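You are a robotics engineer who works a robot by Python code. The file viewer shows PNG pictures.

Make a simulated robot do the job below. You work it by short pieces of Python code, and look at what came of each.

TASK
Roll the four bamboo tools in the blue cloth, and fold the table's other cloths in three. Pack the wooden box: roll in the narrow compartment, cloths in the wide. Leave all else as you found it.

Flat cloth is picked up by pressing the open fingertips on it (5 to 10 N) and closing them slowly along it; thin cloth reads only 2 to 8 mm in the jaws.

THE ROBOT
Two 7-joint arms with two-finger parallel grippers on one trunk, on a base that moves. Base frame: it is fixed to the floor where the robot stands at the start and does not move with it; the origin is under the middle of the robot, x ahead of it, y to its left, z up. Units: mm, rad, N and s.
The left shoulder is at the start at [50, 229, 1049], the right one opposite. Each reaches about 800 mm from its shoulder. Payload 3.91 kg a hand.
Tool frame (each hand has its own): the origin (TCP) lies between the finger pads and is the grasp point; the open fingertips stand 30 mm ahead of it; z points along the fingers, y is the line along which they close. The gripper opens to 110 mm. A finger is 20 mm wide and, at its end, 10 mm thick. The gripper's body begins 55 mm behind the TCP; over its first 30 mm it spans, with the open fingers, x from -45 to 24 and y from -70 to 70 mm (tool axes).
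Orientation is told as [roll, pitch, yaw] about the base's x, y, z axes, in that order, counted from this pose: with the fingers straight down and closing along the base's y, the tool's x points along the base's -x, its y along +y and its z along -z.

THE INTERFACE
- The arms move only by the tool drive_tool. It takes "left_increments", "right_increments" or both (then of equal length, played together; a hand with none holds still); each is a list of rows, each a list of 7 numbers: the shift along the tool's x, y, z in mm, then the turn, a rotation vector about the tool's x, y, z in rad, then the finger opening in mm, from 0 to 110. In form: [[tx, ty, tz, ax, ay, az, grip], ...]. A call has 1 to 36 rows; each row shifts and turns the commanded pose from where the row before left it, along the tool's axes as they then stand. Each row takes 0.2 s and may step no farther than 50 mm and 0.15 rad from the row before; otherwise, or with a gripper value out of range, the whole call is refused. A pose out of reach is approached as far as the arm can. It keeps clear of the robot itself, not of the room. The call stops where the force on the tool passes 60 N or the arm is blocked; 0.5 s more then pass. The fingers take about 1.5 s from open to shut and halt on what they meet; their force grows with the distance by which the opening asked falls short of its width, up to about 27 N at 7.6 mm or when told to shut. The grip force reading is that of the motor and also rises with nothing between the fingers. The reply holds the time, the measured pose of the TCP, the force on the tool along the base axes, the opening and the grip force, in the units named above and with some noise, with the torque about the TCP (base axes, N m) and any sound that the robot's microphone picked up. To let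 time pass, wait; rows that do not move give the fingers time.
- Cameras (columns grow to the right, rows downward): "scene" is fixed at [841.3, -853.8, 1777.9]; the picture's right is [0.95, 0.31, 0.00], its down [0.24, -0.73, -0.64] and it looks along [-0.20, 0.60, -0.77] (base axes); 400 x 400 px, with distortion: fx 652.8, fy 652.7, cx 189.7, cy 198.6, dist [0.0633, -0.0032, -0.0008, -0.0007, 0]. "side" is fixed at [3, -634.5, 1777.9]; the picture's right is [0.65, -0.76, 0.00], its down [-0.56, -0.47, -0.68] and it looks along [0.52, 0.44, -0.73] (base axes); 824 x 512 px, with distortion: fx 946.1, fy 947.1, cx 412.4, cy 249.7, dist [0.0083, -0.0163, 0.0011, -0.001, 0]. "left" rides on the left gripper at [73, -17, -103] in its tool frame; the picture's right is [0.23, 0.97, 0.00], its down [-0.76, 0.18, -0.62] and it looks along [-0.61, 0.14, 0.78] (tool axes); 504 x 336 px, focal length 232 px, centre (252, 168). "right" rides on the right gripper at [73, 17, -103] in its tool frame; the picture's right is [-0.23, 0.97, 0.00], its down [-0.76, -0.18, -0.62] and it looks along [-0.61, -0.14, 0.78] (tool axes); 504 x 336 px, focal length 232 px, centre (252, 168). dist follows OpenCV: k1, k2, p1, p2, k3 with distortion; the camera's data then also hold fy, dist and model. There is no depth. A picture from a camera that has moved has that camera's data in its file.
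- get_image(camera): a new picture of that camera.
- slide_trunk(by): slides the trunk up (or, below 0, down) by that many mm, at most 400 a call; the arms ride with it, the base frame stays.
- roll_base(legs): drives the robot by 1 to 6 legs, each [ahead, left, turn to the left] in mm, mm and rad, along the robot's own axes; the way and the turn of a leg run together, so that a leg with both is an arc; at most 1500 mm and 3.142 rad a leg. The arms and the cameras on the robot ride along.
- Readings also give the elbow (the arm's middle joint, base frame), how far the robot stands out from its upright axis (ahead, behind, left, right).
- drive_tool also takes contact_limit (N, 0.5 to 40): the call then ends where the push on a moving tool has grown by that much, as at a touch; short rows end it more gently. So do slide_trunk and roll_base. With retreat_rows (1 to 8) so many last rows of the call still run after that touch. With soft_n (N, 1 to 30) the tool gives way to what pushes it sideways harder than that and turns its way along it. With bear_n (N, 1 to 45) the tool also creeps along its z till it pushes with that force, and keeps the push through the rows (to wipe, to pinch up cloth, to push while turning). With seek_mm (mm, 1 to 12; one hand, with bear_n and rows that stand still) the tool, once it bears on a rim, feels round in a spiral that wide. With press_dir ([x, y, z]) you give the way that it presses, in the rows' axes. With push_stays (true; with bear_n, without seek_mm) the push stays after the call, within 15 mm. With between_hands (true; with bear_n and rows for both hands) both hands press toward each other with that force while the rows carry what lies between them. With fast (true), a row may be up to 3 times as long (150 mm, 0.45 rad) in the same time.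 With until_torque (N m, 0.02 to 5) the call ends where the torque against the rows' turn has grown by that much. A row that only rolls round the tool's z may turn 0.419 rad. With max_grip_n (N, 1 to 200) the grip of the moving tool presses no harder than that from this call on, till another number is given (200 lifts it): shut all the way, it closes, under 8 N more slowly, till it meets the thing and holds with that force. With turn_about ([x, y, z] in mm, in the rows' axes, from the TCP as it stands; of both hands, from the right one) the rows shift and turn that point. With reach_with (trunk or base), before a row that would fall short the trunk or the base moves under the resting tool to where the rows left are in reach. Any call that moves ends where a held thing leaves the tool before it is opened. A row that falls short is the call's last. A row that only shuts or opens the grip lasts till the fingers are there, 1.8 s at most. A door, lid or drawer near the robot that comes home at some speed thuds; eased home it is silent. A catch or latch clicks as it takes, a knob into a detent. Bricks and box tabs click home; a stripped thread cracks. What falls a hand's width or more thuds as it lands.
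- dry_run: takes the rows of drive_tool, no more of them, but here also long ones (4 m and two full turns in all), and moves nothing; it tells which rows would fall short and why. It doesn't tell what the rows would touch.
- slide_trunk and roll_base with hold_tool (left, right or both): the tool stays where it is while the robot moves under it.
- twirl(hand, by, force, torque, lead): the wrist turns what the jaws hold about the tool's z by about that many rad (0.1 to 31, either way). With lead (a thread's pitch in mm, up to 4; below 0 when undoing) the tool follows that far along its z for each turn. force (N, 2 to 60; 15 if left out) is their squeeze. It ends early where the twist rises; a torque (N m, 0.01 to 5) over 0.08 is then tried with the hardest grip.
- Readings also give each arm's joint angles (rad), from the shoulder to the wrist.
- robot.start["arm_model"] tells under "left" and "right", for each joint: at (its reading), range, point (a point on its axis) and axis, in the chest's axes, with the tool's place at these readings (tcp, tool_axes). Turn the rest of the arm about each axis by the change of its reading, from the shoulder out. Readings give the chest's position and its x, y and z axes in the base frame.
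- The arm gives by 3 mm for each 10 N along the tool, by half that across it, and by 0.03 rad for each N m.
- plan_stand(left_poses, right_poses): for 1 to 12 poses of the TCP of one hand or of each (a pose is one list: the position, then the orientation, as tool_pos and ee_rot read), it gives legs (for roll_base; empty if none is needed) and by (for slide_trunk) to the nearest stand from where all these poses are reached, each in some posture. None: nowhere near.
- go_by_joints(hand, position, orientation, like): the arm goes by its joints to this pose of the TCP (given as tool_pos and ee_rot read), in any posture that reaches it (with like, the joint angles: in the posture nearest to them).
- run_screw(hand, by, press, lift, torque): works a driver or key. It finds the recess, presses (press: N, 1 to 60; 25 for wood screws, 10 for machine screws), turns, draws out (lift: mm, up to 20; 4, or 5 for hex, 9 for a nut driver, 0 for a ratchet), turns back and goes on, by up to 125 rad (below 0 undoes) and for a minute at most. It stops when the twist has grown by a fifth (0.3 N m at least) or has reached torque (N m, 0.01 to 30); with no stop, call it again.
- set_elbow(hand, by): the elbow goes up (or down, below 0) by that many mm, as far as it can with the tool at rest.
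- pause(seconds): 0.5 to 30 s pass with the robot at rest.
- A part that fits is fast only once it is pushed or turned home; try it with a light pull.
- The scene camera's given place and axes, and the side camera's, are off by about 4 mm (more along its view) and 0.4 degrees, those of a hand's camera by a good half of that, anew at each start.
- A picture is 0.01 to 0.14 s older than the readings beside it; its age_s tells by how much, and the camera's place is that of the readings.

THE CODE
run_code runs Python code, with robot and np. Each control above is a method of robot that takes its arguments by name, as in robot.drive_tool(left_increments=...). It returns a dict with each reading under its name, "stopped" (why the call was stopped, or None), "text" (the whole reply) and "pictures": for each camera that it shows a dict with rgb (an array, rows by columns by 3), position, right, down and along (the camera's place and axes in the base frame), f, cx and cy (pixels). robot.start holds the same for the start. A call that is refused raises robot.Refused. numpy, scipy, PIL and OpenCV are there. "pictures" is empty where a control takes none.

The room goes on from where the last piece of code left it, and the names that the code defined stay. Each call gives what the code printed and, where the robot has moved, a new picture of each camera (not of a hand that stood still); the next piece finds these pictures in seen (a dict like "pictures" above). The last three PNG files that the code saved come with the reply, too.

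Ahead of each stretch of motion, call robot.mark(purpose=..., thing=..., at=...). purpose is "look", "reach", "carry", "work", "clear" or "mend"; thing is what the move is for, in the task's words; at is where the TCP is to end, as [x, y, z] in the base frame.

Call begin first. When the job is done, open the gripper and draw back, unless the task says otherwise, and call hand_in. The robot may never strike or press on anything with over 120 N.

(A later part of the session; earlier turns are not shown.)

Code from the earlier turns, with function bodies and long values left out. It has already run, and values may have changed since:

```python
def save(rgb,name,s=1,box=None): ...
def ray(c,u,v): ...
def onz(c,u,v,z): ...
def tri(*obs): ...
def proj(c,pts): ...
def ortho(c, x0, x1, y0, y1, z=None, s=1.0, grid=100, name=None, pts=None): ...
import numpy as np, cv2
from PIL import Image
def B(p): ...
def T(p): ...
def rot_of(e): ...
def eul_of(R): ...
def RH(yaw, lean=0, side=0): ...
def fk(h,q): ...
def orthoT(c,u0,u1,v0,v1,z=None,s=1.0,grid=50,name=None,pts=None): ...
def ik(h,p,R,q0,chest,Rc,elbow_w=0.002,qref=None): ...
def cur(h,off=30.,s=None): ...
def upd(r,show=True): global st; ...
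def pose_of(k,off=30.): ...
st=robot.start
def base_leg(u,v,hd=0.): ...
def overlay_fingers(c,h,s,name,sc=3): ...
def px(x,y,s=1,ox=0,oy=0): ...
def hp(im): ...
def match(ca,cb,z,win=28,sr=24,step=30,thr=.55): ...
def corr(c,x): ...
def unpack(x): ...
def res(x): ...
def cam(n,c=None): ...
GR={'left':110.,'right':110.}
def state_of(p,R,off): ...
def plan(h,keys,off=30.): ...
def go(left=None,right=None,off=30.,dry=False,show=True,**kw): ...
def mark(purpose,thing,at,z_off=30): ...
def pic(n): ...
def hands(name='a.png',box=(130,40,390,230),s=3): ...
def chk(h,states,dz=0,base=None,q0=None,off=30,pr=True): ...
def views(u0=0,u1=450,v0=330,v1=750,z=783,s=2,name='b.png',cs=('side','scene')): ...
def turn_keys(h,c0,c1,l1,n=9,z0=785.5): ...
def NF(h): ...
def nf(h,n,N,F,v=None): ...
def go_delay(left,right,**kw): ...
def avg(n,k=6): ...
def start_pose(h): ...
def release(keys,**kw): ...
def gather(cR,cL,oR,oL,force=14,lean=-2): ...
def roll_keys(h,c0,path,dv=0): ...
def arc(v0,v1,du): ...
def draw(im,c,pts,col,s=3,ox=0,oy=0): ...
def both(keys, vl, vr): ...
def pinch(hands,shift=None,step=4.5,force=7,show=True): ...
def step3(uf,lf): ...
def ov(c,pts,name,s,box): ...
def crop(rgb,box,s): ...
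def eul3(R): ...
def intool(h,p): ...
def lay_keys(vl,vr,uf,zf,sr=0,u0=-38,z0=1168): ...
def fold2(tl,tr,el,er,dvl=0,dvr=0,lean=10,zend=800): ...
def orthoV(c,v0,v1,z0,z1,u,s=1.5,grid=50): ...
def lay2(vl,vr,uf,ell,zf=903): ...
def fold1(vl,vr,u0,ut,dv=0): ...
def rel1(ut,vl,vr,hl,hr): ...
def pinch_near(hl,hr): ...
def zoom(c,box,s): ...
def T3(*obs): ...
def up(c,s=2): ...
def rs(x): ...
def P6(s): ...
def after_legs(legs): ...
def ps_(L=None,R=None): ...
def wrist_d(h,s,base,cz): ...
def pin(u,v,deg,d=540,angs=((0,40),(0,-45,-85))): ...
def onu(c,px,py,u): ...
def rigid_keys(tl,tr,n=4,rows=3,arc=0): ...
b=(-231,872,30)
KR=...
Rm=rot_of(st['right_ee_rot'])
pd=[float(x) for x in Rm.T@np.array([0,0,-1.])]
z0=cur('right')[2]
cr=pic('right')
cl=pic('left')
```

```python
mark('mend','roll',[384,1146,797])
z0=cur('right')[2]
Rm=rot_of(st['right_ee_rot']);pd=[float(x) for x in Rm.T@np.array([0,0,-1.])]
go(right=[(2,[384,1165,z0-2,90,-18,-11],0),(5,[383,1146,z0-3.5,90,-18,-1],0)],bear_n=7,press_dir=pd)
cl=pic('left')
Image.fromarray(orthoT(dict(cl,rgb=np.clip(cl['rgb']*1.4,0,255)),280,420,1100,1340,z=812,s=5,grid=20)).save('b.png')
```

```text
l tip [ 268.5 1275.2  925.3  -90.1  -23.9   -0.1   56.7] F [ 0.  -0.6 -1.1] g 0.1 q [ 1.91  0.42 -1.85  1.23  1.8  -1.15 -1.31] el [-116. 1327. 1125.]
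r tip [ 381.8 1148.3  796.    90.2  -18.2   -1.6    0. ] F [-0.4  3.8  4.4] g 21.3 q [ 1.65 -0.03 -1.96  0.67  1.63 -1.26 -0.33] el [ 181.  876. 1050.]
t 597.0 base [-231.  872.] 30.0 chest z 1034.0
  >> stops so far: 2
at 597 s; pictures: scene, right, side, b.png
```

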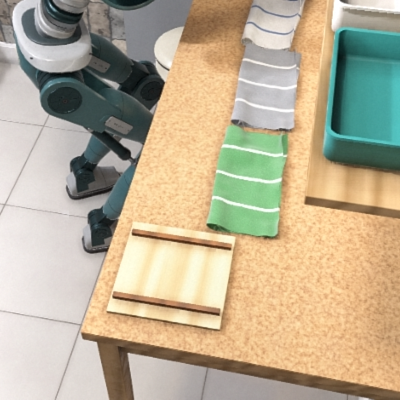

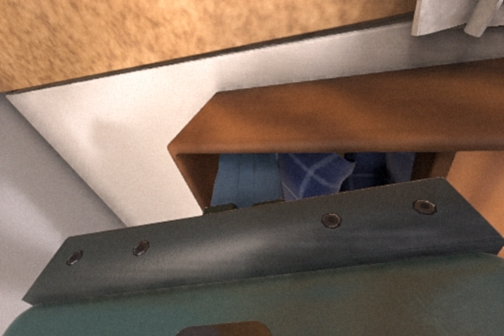

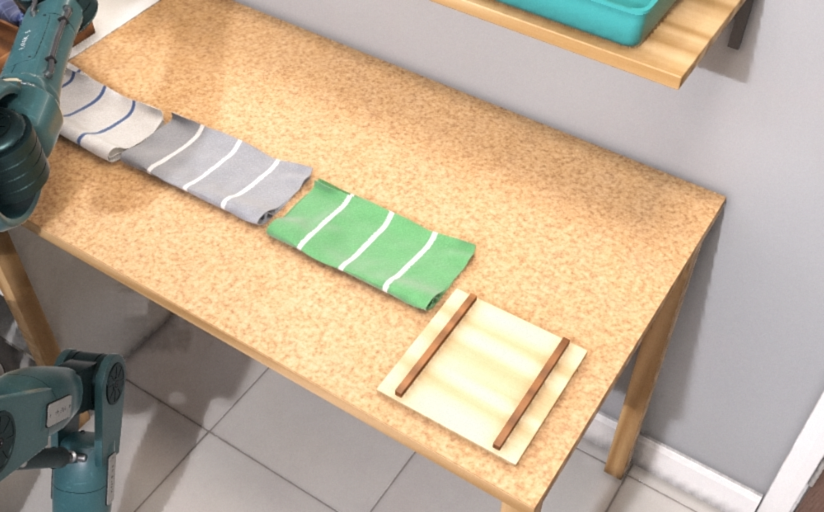

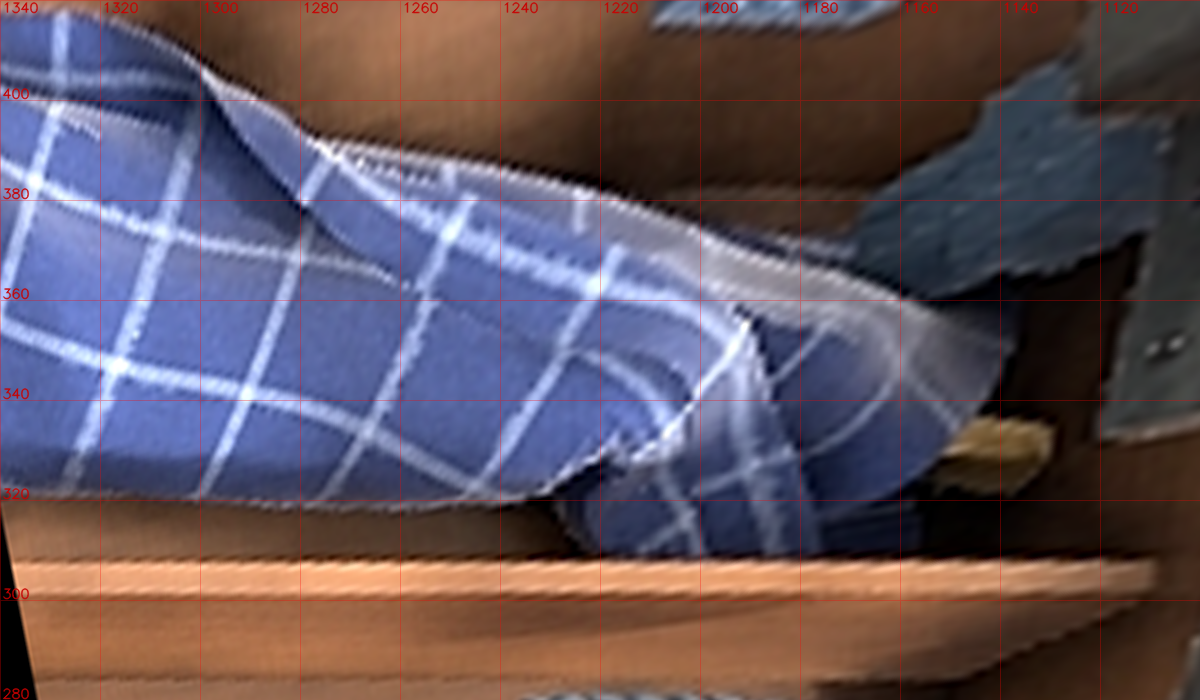

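```python
mark('clear','roll',[352,1185,890])
go(right=[(2,[380,1150,822,90,-18,-2],0),(4,[352,1180,890,90,-16,-6],30)])
cl=pic('left');cr=pic('right')
Image.fromarray(np.vstack([orthoT(dict(c,rgb=np.clip(c['rgb']*1.4,0,255)),280,420,1100,1380,z=812,s=4,grid=20) for c in (cl,cr)])).save('b.png')
```

```text
l tip [ 268.7 1274.6  925.   -90.1  -23.9   -0.1   56.7] F [ 0.  -0.5 -0.8] g 0.1 q [ 1.91  0.42 -1.85  1.23  1.8  -1.15 -1.31] el [-116. 1327. 1125.]
r tip [ 352.7 1178.6  888.7   89.8  -16.2   -5.8   30.2] F [-0.3 -0.8 -0.6] g 0.1 q [ 1.78 -0.05 -1.82  0.68  1.67 -1.38 -0.34] el [ 173.  880. 1092.]
t 598.5 base [-231.  872.] 30.0 chest z 1034.0
  >> stops so far: 2
at 599 s; pictures: scene, right, side, b.png
```

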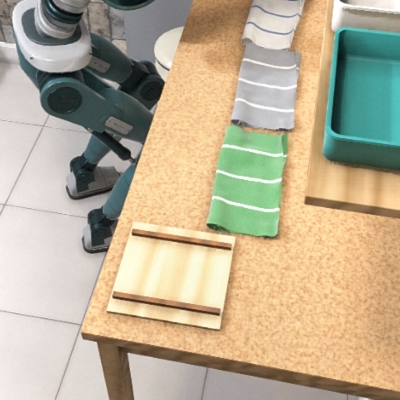

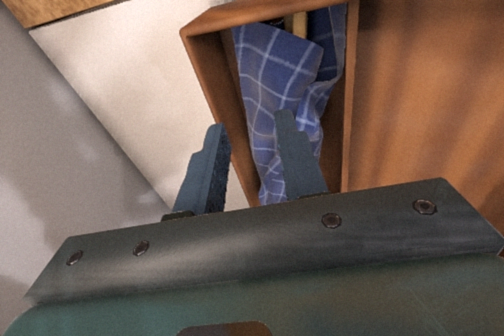

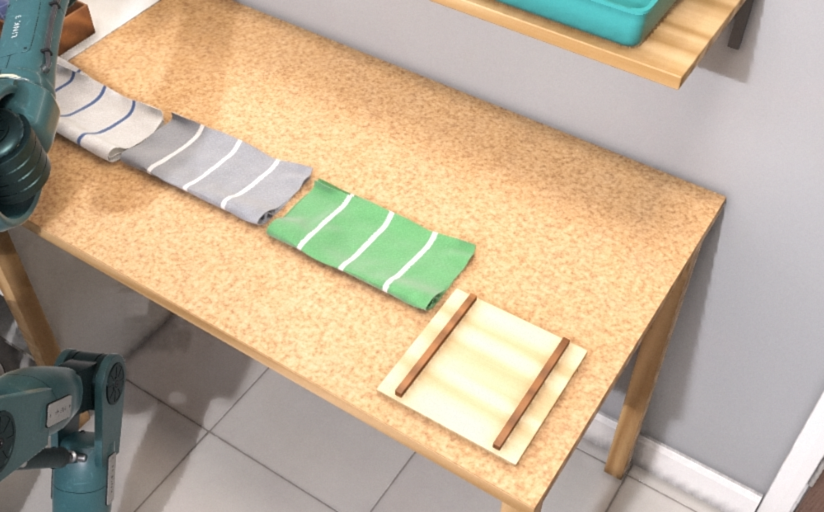

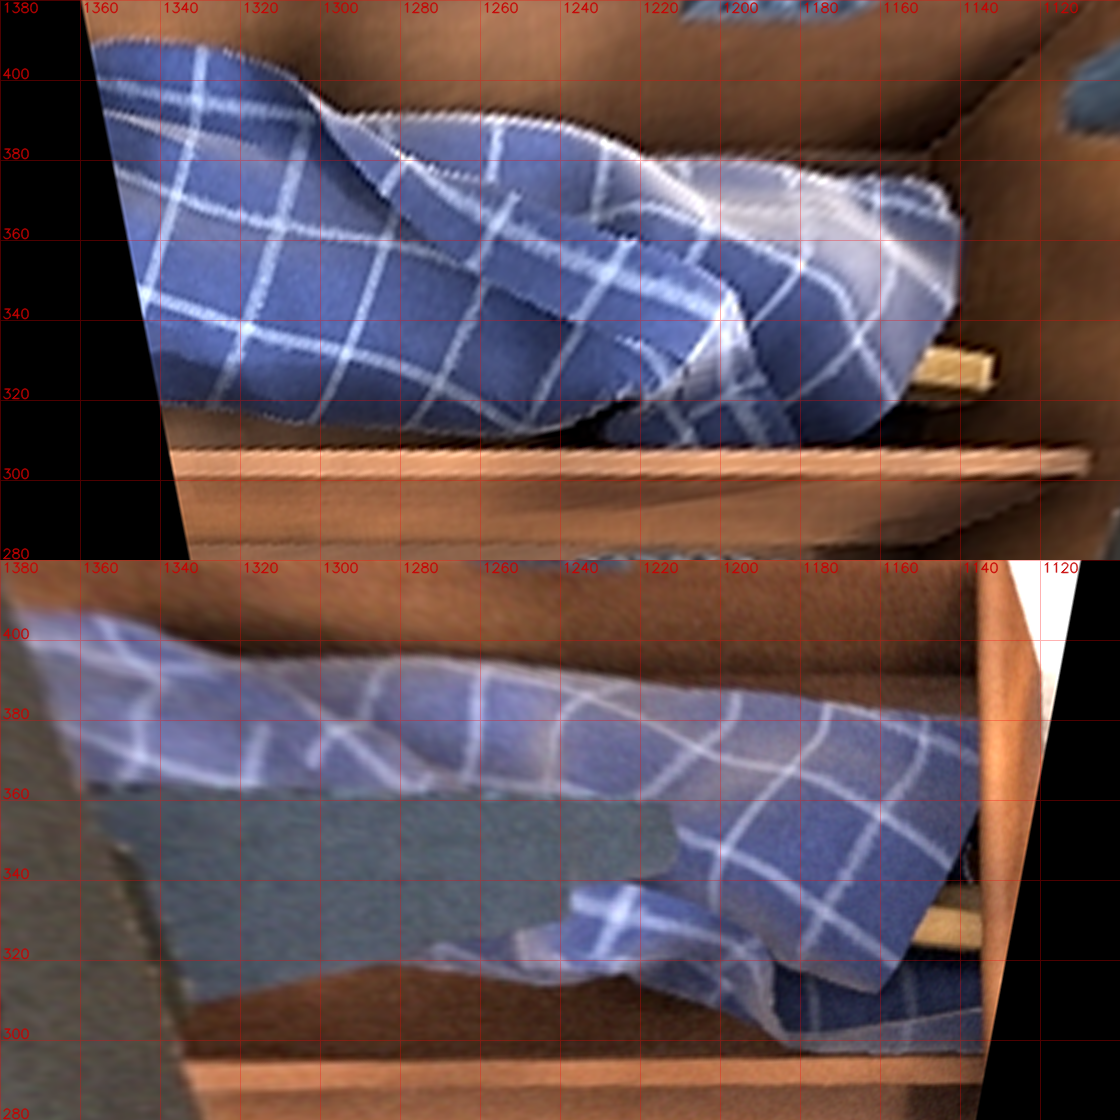

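```python
mark('reach','white cloth',[258,853,835])
KL=[(5,[272,1140,885,-90,-8,0],56),(4,[281,1086,835,-90,-1,0],56)]
KR=[(5,[290,960,872,90,-5,-2],56),(4,[258,853,835,90,3,0],56)]
go(left=KL,right=KR)
cl=avg('left',3);cr=avg('right',3)
Image.fromarray(np.hstack([orthoT(cl,140,350,980,1140,z=788,s=4,grid=20),orthoT(cr,140,350,790,950,z=788,s=4,grid=20)])).save('b.png')
```

```text
l tip [ 280.1 1086.3  834.6  -90.    -0.9    0.1   56.7] F [-1.  -0.4 -0.6] g 0.1 q [ 1.74 -0.17 -1.87  0.78  1.92 -1.45 -1.18] el [  -7. 1183. 1079.]
r tip [257.6 852.7 836.7  90.1   3.    0.1  56.1] F [ 0.1 -0.1 -0.8] g 0.0 q [ 1.96  1.02 -1.97  1.95  1.78 -1.45 -0.18] el [ 200.  563. 1093.]
t 601.7 base [-231.  872.] 30.0 chest z 1033.7
  >> stops so far: 2
at 602 s; pictures: scene, right, left, side, b.png
```

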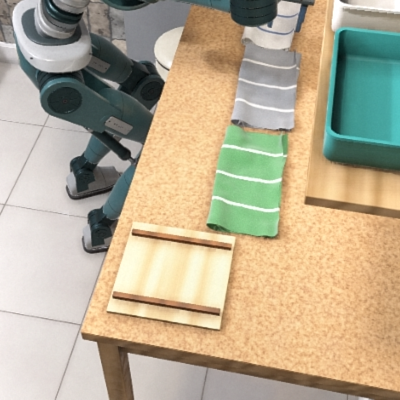

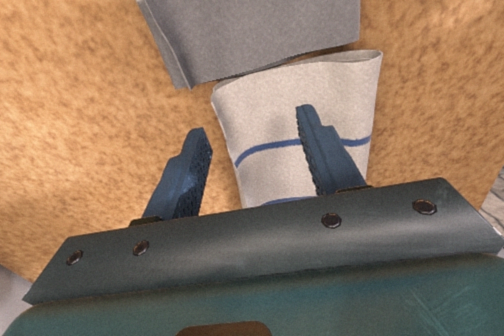

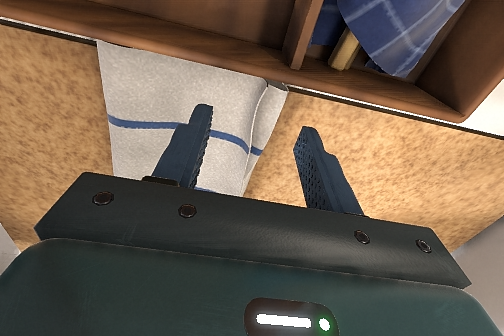

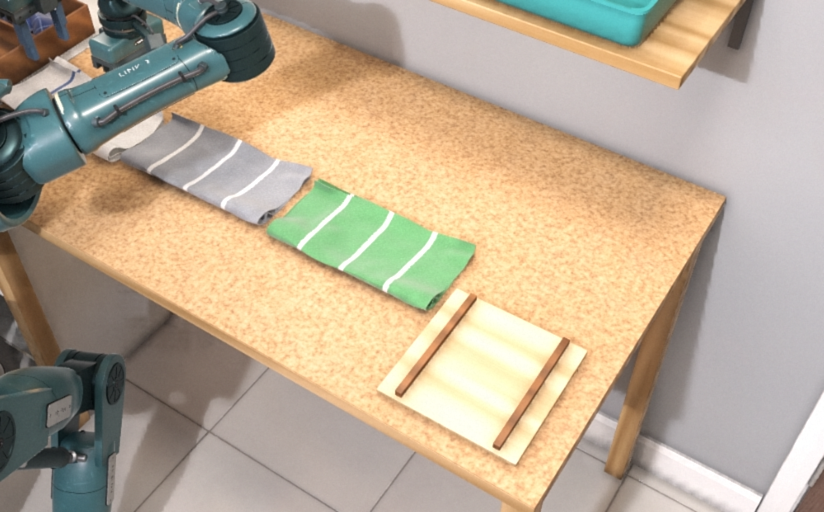

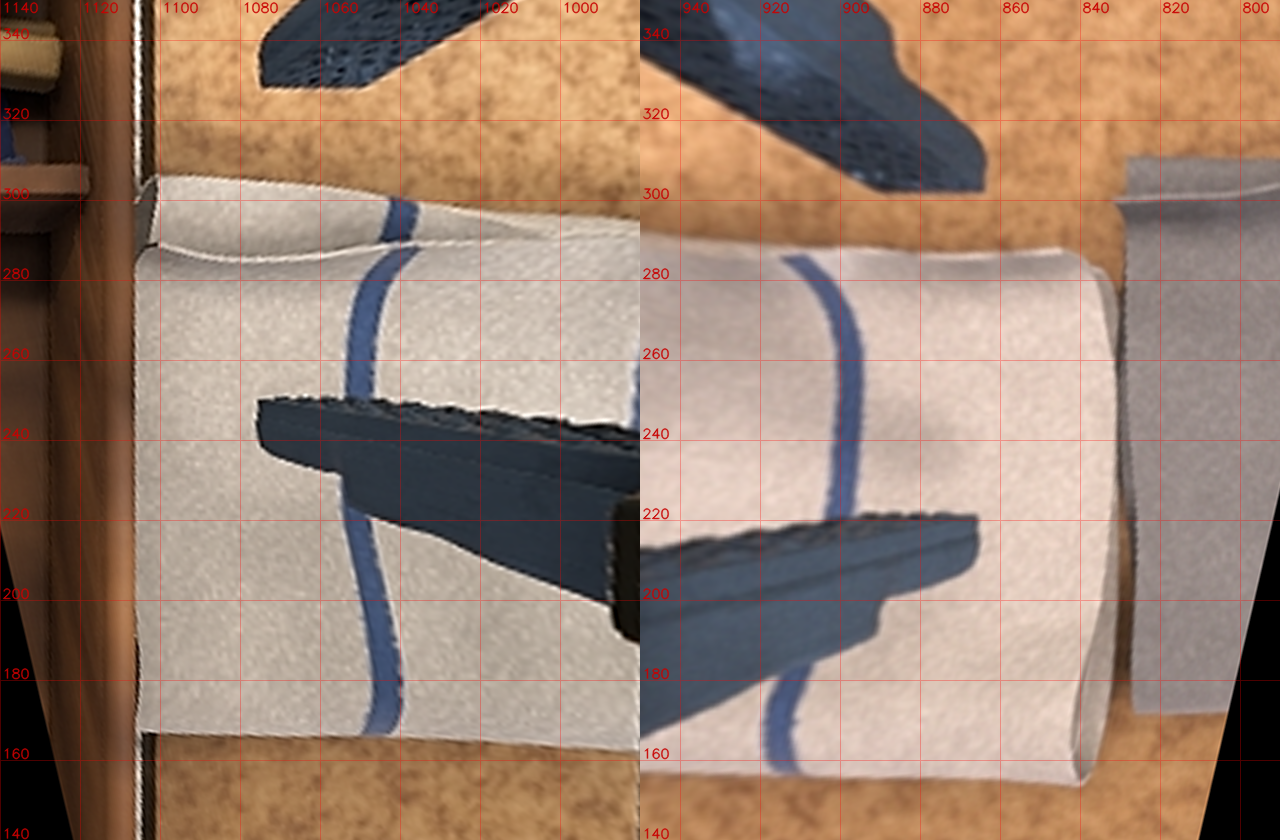

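```python
def pinch_far(L,R,op=54,yaw=0,ll=2,lr=3,sh=-17):
    go(left=[(3,[*L,799,-90+yaw,ll,0],op)],right=[(3,[*R,799,90+yaw,lr,0],op)],show=False)
    go(left=[(1,[*L,792,-90+yaw,ll,0],op),(3,None,op)],right=[(1,[*R,792,90+yaw,lr,0],op),(3,None,op)],bear_n=7)
    pinch(['left','right'],shift={'left':(sh,0),'right':(sh,0)},step=5.5)
    return all(3<st[h+'_opening']<20 and st[h+'_gripper_force']>12 for h in ('left','right'))
print(wrist_d('left',[281,1082,787,-94,1,0],b,1034))
mark('reach','white cloth',[263,856,787])
ok=pinch_far((281,1082),(263,856),54,-4,1,3)
print(ok)
hands('a.png',box=(130,30,390,230),s=3)
```

```text
587.8113182287778
l tip [ 280.9 1081.6  784.4  -93.9    0.9   -0.1   53.3] F [ 0.9 -0.6  6.3] g 0.1 q [ 1.63 -0.22 -1.88  0.69  1.86 -1.43 -1.28] el [   0. 1168. 1045.]
r tip [262.3 855.9 784.1  86.    2.9  -0.2  52.9] F [-2.2 -2.7  8.1] g 0.1 q [ 1.84  1.   -2.    1.92  1.69 -1.33 -0.1 ] el [ 207.  571. 1074.]
t 603.8 base [-231.  872.] 30.0 chest z 1034.1
  >> stops so far: 2
l tip [ 265.8 1082.   785.2  -93.8    0.3   -0.2    8.6] F [ 3.4 -1.   6.6] g 2.9 q [ 1.66 -0.14 -1.87  0.87  1.84 -1.4  -1.19] el [  -7. 1193. 1054.]
r tip [245.9 856.6 784.1  85.8   2.7  -0.2  10.5] F [1.8 0.6 7.8] g 25.8 q [ 1.84  1.01 -2.    1.98  1.67 -1.34 -0.05] el [ 206.  568. 1074.]
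t 606.6 base [-231.  872.] 30.0 chest z 1033.8
  >> stops so far: 2
False
at 607 s; pictures: scene, right, left, side, a.png
```

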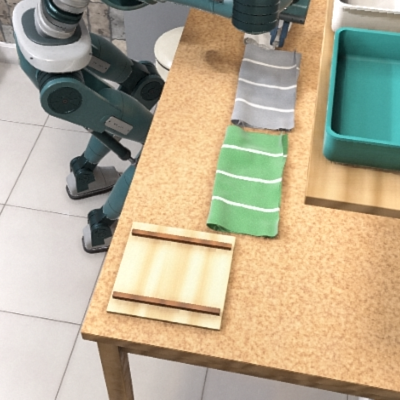

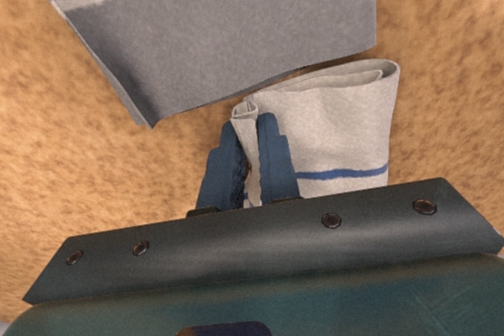

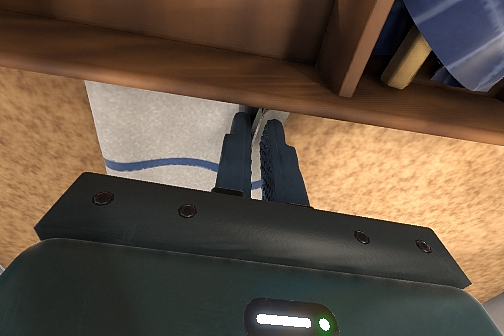

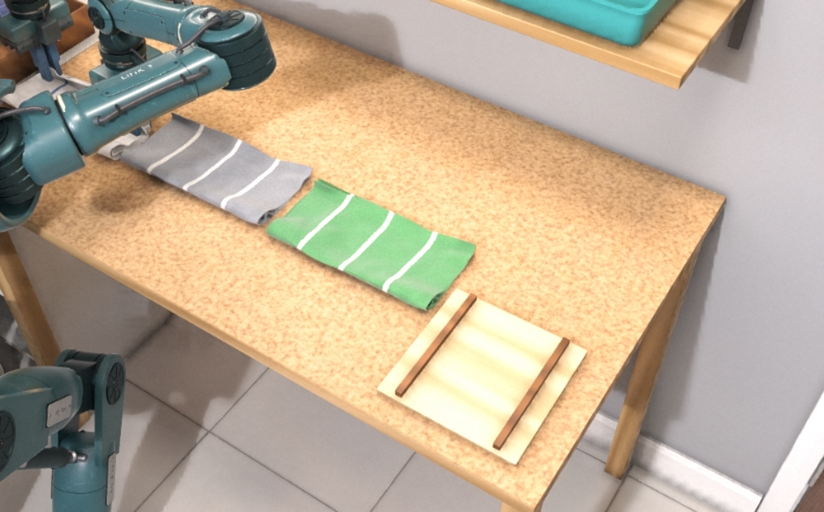

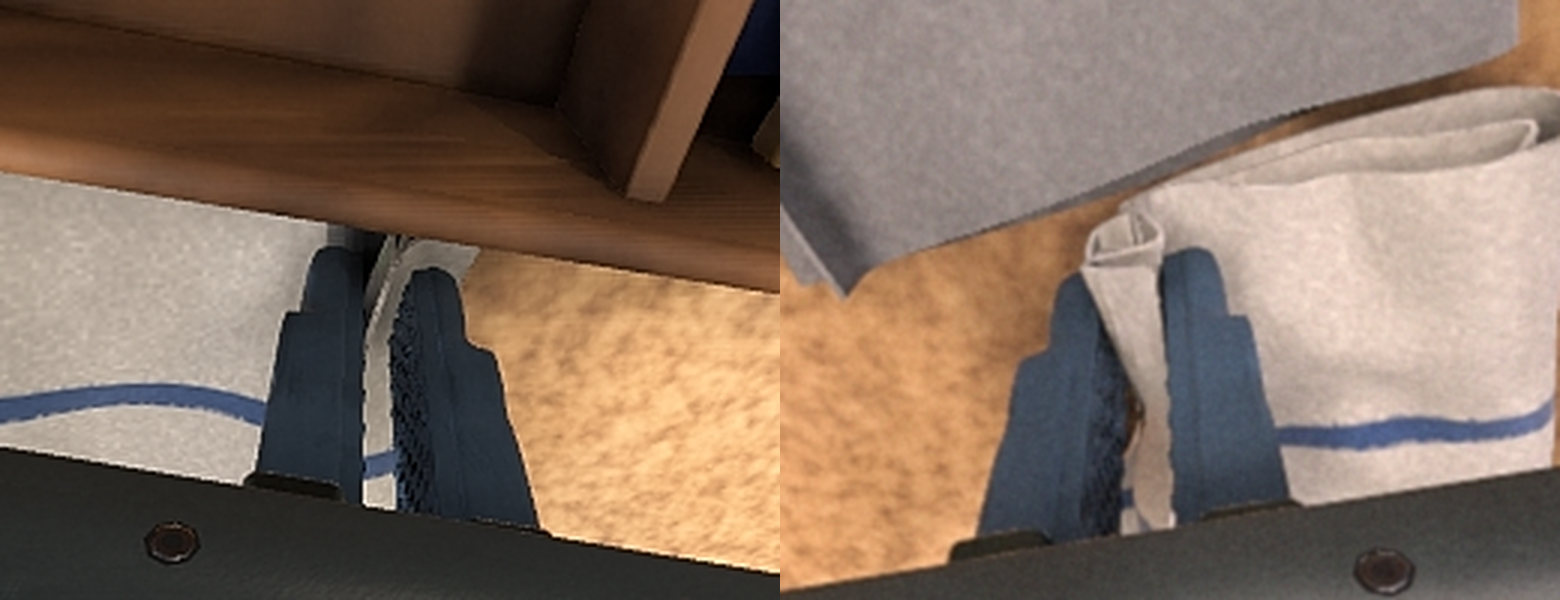

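```python
go(left=[(3,None,0)],right=[(3,None,0)])
if st['left_gripper_force']>12:
    mark('carry','white cloth',[232,857,825])
    go(left=[(4,[250,1081,825,-93,-3,0],0)],right=[(4,[232,857,825,87,-2,0],0)])
hands('a.png',box=(130,30,390,230),s=3)
```

```text
l tip [ 265.8 1082.   785.2  -93.8    0.3   -0.2    8.6] F [ 3.5 -0.7  6.4] g 3.3 q [ 1.66 -0.14 -1.87  0.87  1.84 -1.4  -1.19] el [  -7. 1193. 1054.]
r tip [245.9 856.7 784.1  85.8   2.7  -0.2  10.5] F [1.8 0.5 7.6] g 25.9 q [ 1.84  1.01 -2.    1.98  1.67 -1.34 -0.05] el [ 206.  568. 1074.]
t 607.4 base [-231.  872.] 30.0 chest z 1033.8
  >> stops so far: 2
at 607 s; pictures: scene, side, a.png
```

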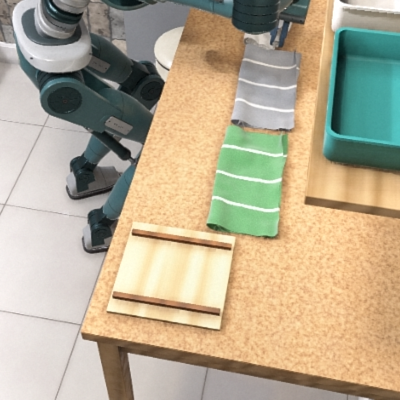

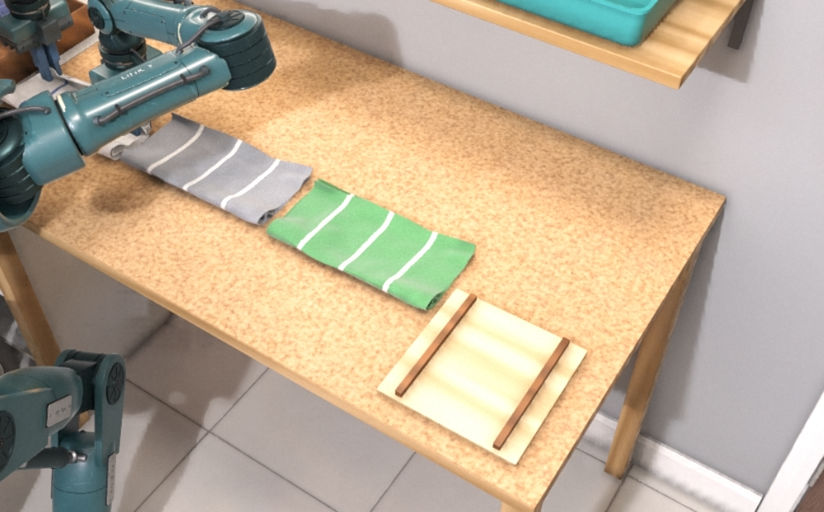

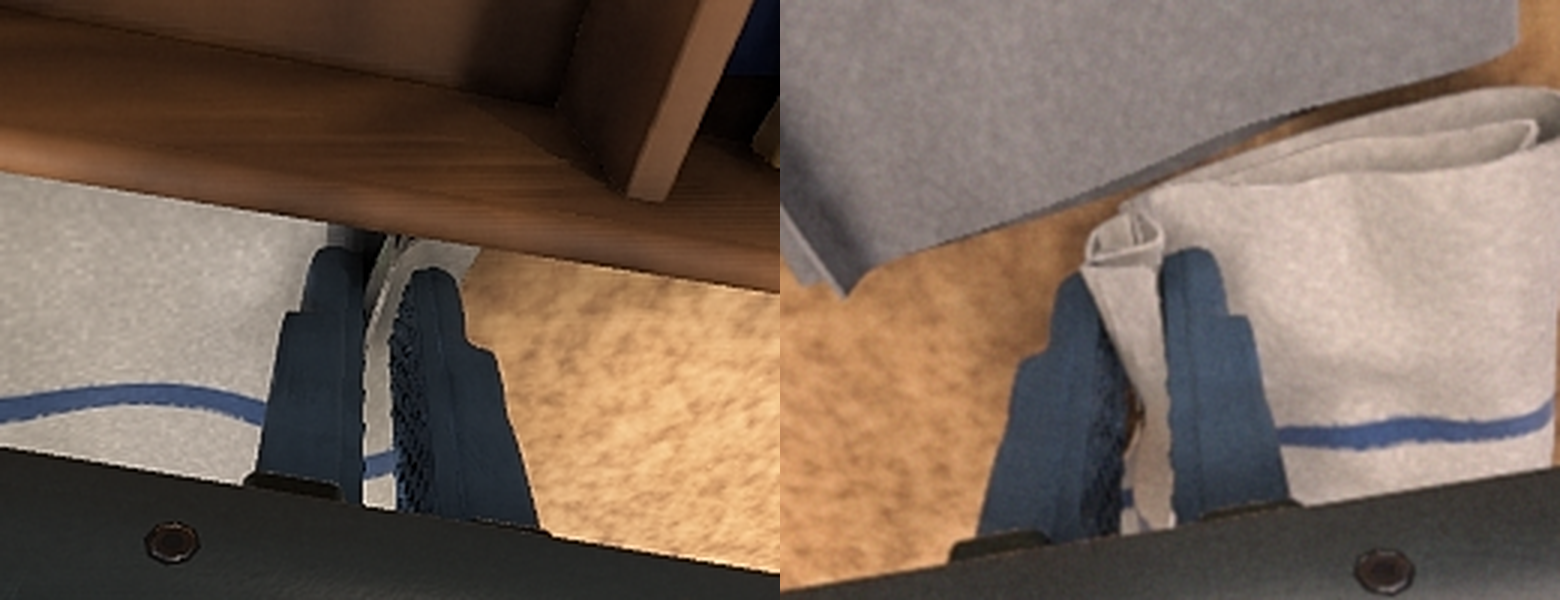

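```python
go(left=[(3,None,0)],right=[(3,None,0)],max_grip_n=200)
if st['left_gripper_force']>12:
    mark('carry','white cloth',[232,857,825])
    go(left=[(4,[250,1081,825,-93,-3,0],0)],right=[(4,[232,857,825,87,-2,0],0)])
hands('a.png',box=(130,30,390,230),s=3)
```

```text
l tip [ 265.8 1082.   785.2  -93.8    0.3   -0.2    8.6] F [ 3.  -0.9  6.6] g 3.0 q [ 1.66 -0.14 -1.88  0.87  1.84 -1.4  -1.19] el [  -7. 1193. 1054.]
r tip [245.9 856.7 784.1  85.8   2.7  -0.2  10.5] F [2.  0.5 7.4] g 26.1 q [ 1.84  1.01 -2.    1.98  1.67 -1.34 -0.05] el [ 206.  568. 1074.]
t 608.1 base [-231.  872.] 30.0 chest z 1033.8
  >> stops so far: 2
at 608 s; pictures: scene, side, a.png
```

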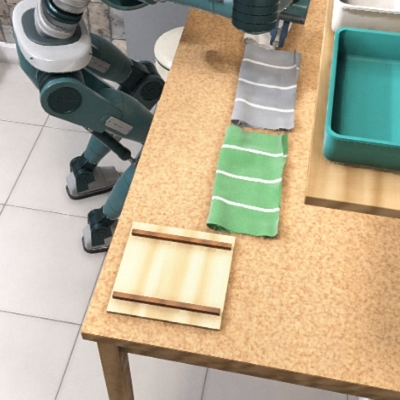

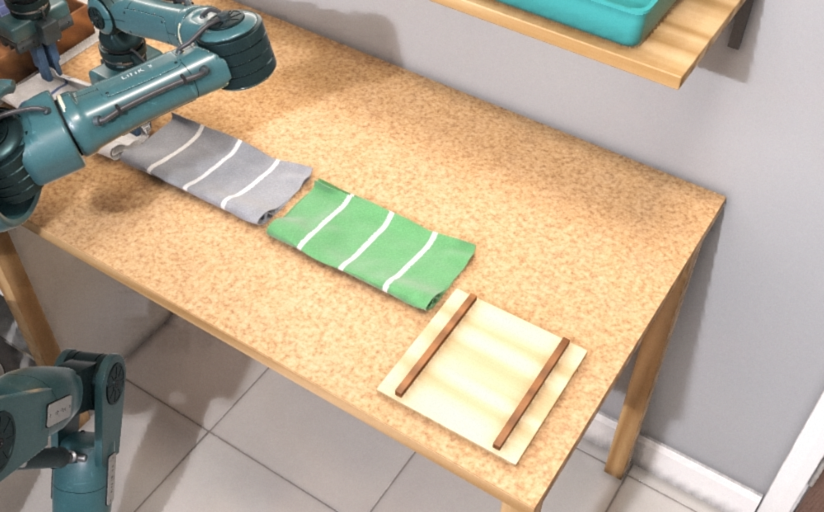

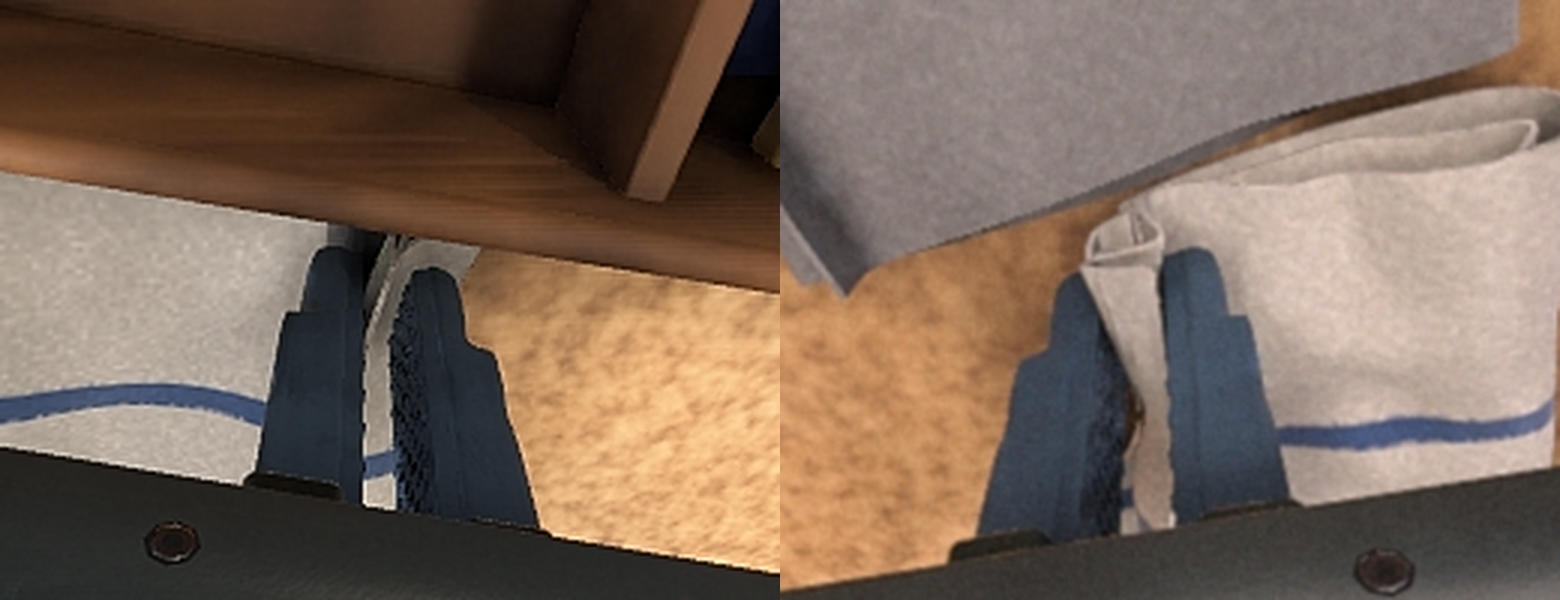

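```python
def reclose(h):
    r_=robot.drive_tool(**{h+'_increments':[[0,0,0,0,0,0,5.]]*2+[[0,0,0,0,0,0,0.]]*3});GR[h]=0.
    return upd(r_)
reclose('left')
if st['left_gripper_force']>12:
    mark('carry','white cloth',[232,857,825])
    go(left=[(4,[250,1081,825,-93,-3,0],0)],right=[(4,[232,857,825,87,-2,0],0)])
hands('a.png',box=(130,30,390,230),s=3)
```

```text
l tip [ 266.  1081.7  786.2  -93.8    0.2   -0.3    3.1] F [-1.  -0.6  0.1] g 26.8 q [ 1.66 -0.14 -1.87  0.87  1.84 -1.4  -1.18] el [  -7. 1193. 1055.]
r tip [246.  856.6 784.1  85.8   2.9  -0.1  10.5] F [1.6 0.4 7.6] g 25.7 q [ 1.84  1.01 -2.    1.99  1.67 -1.34 -0.05] el [ 206.  568. 1074.]
t 610.2 base [-231.  872.] 30.0 chest z 1033.8
  >> stops so far: 2
l tip [ 248.8 1081.8  820.3  -93.4   -2.2    0.2    3.1] F [-0.3 -0.3 -0.7] g 27.1 q [ 1.74 -0.03 -1.83  1.09  1.83 -1.38 -1.07] el [ -23. 1223. 1081.]
r tip [231.7 856.1 824.7  86.9  -1.8  -0.   10.5] F [ 0.  0. -1.] g 25.1 q [ 1.92  1.03 -1.95  2.1   1.66 -1.42  0.04] el [ 200.  560. 1087.]
t 611.5 base [-231.  872.] 30.0 chest z 1033.9
  >> stops so far: 2
at 611 s; pictures: scene, right, left, side, a.png
```

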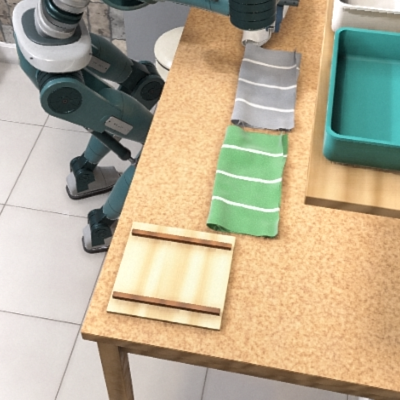

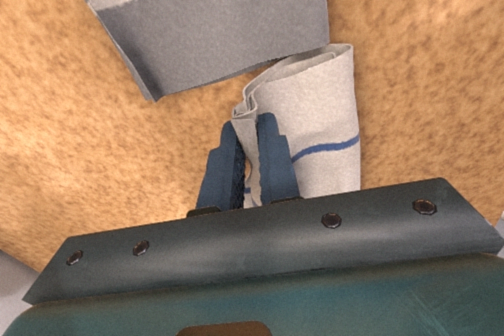

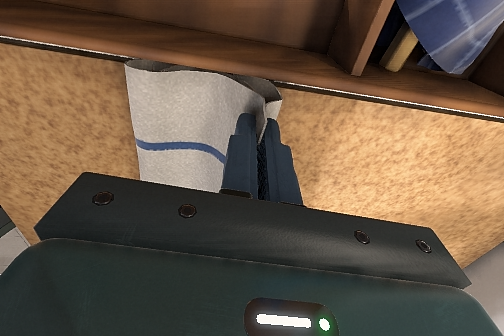

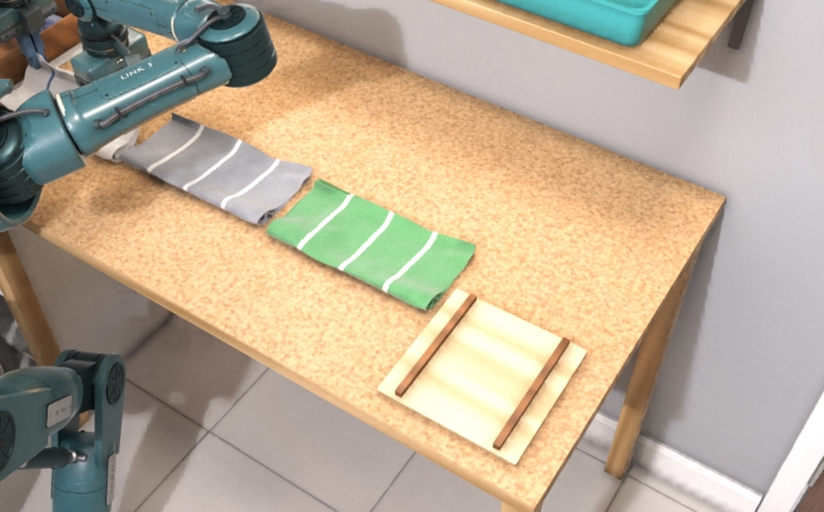

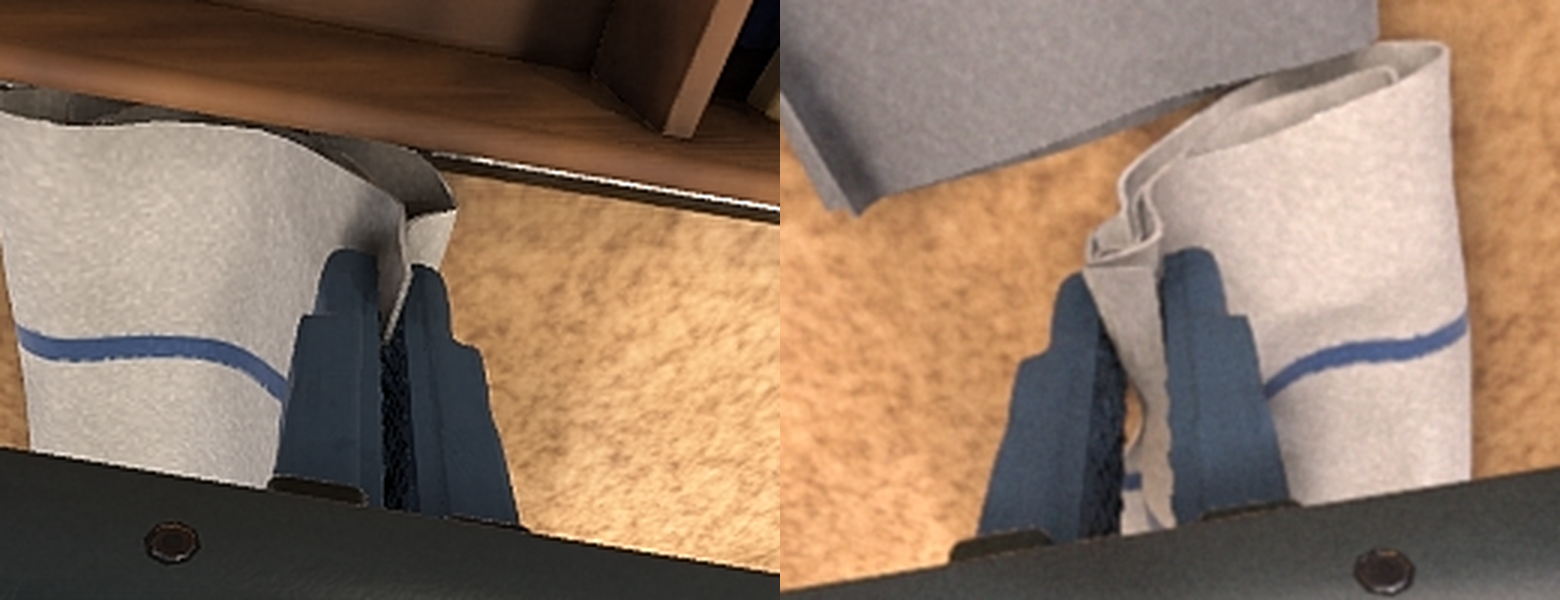

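```python
mark('carry','white cloth',[175,862,975])
go(left=[(3,[205,1082,880,-91,-5,0],0),(4,[178,1086,975,-90,-8,-2],0)],right=[(3,[192,857,880,89,-5,0],0),(4,[175,862,975,90,-8,0],0)])
hands('a.png',box=(100,0,400,230),s=3)
```

```text
l tip [ 177.7 1085.8  975.3  -90.    -7.7   -1.8    3.1] F [-0.4 -0.3 -1. ] g 26.9 q [ 2.06  0.2  -1.7   1.48  1.94 -1.52 -0.83] el [ -86. 1266. 1177.]
r tip [174.7 862.4 975.6  90.3  -7.7   0.2  10.5] F [-0.5 -0.6 -0.8] g 25.0 q [ 2.25  0.95 -1.74  2.18  1.98 -1.7   0.16] el [ 182.  567. 1154.]
t 613.4 base [-231.  872.] 30.0 chest z 1033.5
  >> stops so far: 2
at 614 s; pictures: scene, right, left, side, a.png
```

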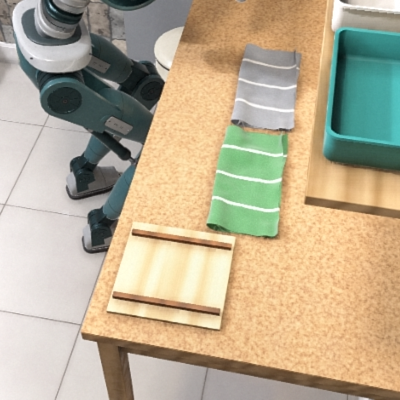

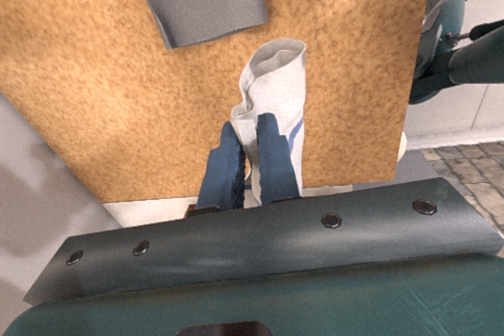

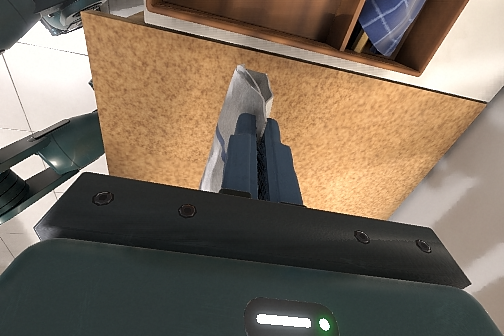

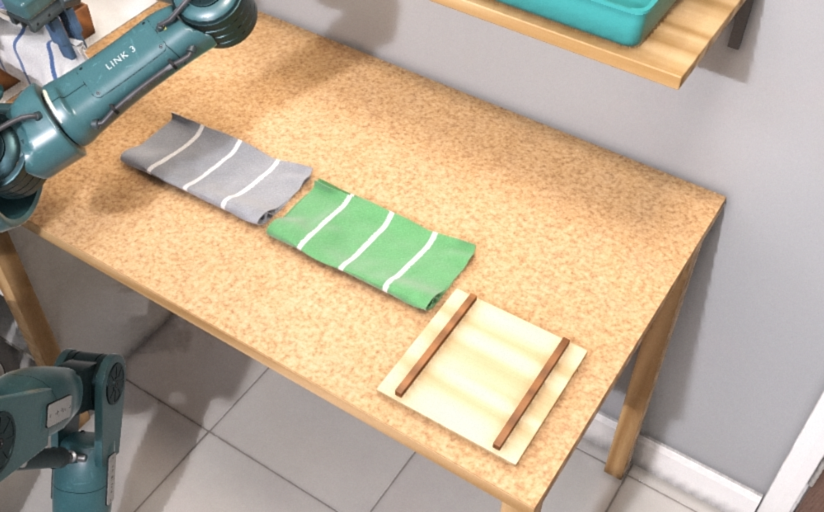

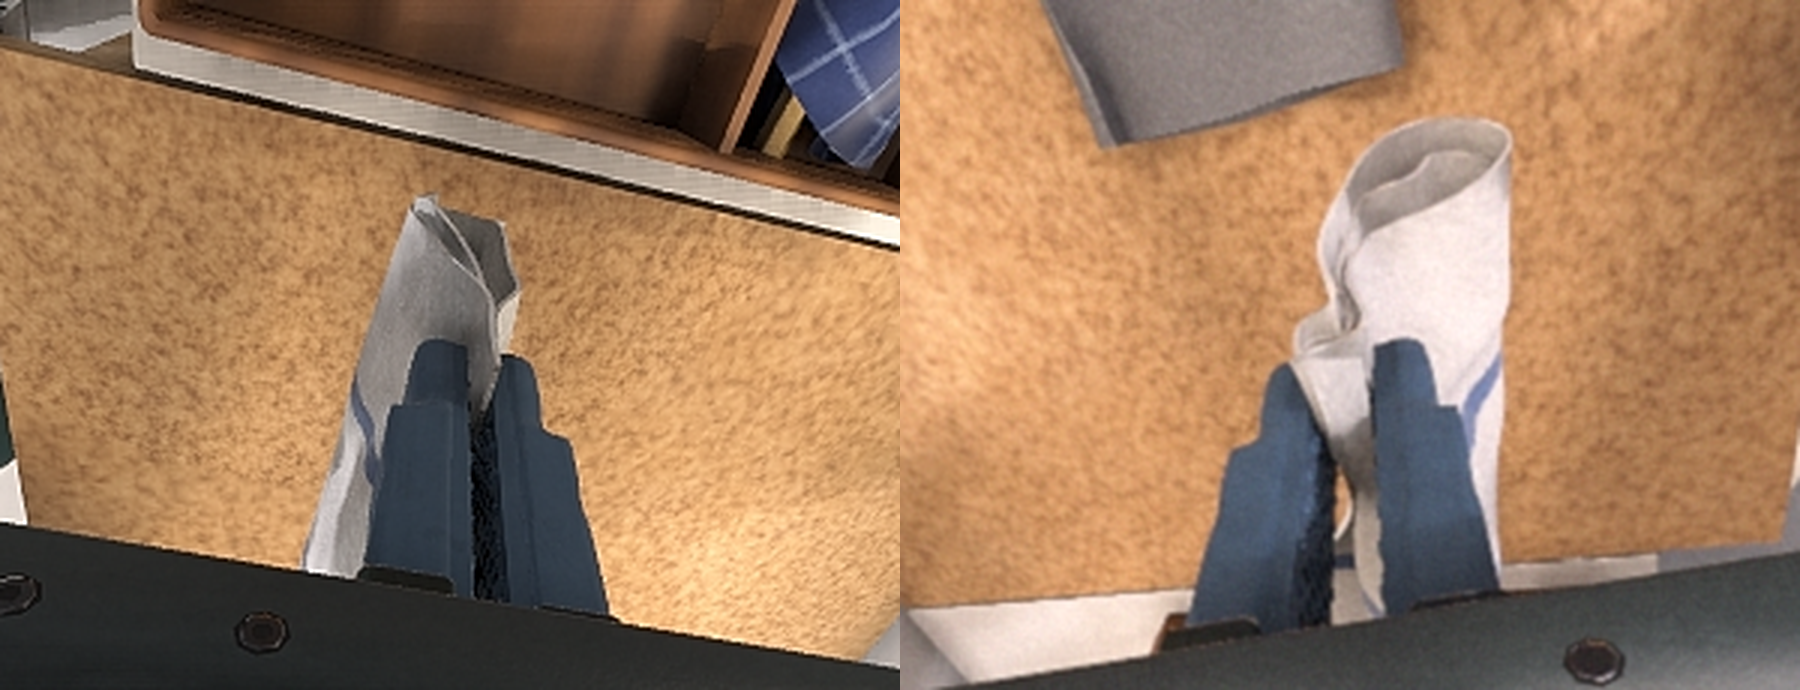

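```python
def lay_box(vl,vr,el,er,zf,first=None):
    d=zf-801
    P_=[(4,130,950+d*.3,-8,0),(2,128,888+d,-8,0),(1,137,866+d,-9,.05),(2,165,843+d,-11,.3),(2,200,817+d,-14,.7)]
    KL=[(n,[u+(el-225)*f,vl,z,-90,l,-8],0) for n,u,z,l,f in P_]+[(3,[el,vl,zf,-90,-15,-8],0)]
    KR=[(n,[u+(er-225)*f,vr,z,90,l,0],0) for n,u,z,l,f in P_]+[(3,[er,vr,zf,90,-15,0],0)]
    if first: KL=[first[0]]+KL;KR=[first[1]]+KR
    return dict(left=KL,right=KR)
mark('carry','white cloth',[220,1188,801])
K=lay_box(1412,1188,230,220,801,first=((6,[150,1340,978,-90,-8,-6],0),(6,[150,1116,978,90,-8,0],0)))
go(**K)
cl=pic('left');cr=pic('right')
Image.fromarray(np.hstack([orthoT(cl,80,320,1300,1500,z=792,s=3.5,grid=20),orthoT(cr,80,320,1110,1310,z=792,s=3.5,grid=20)])).save('b.png')
```

```text
l tip [ 229.6 1411.7  800.4  -90.1  -15.1   -8.     3.1] F [-0.4 -0.  -0.4] g 26.6 q [ 1.66  0.49 -1.86  1.    1.64 -1.15 -1.56] el [-122. 1348. 1054.]
r tip [ 219.4 1187.7  800.9   89.9  -14.8    0.1   10.5] F [-0.6 -0.2  0.2] g 25.5 q [ 1.78 -0.12 -1.99  1.08  1.71 -1.32  0.12] el [ 160.  897. 1089.]
t 619.1 base [-231.  872.] 30.0 chest z 1033.4
  >> stops so far: 2
at 619 s; pictures: scene, right, left, side, b.png
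```

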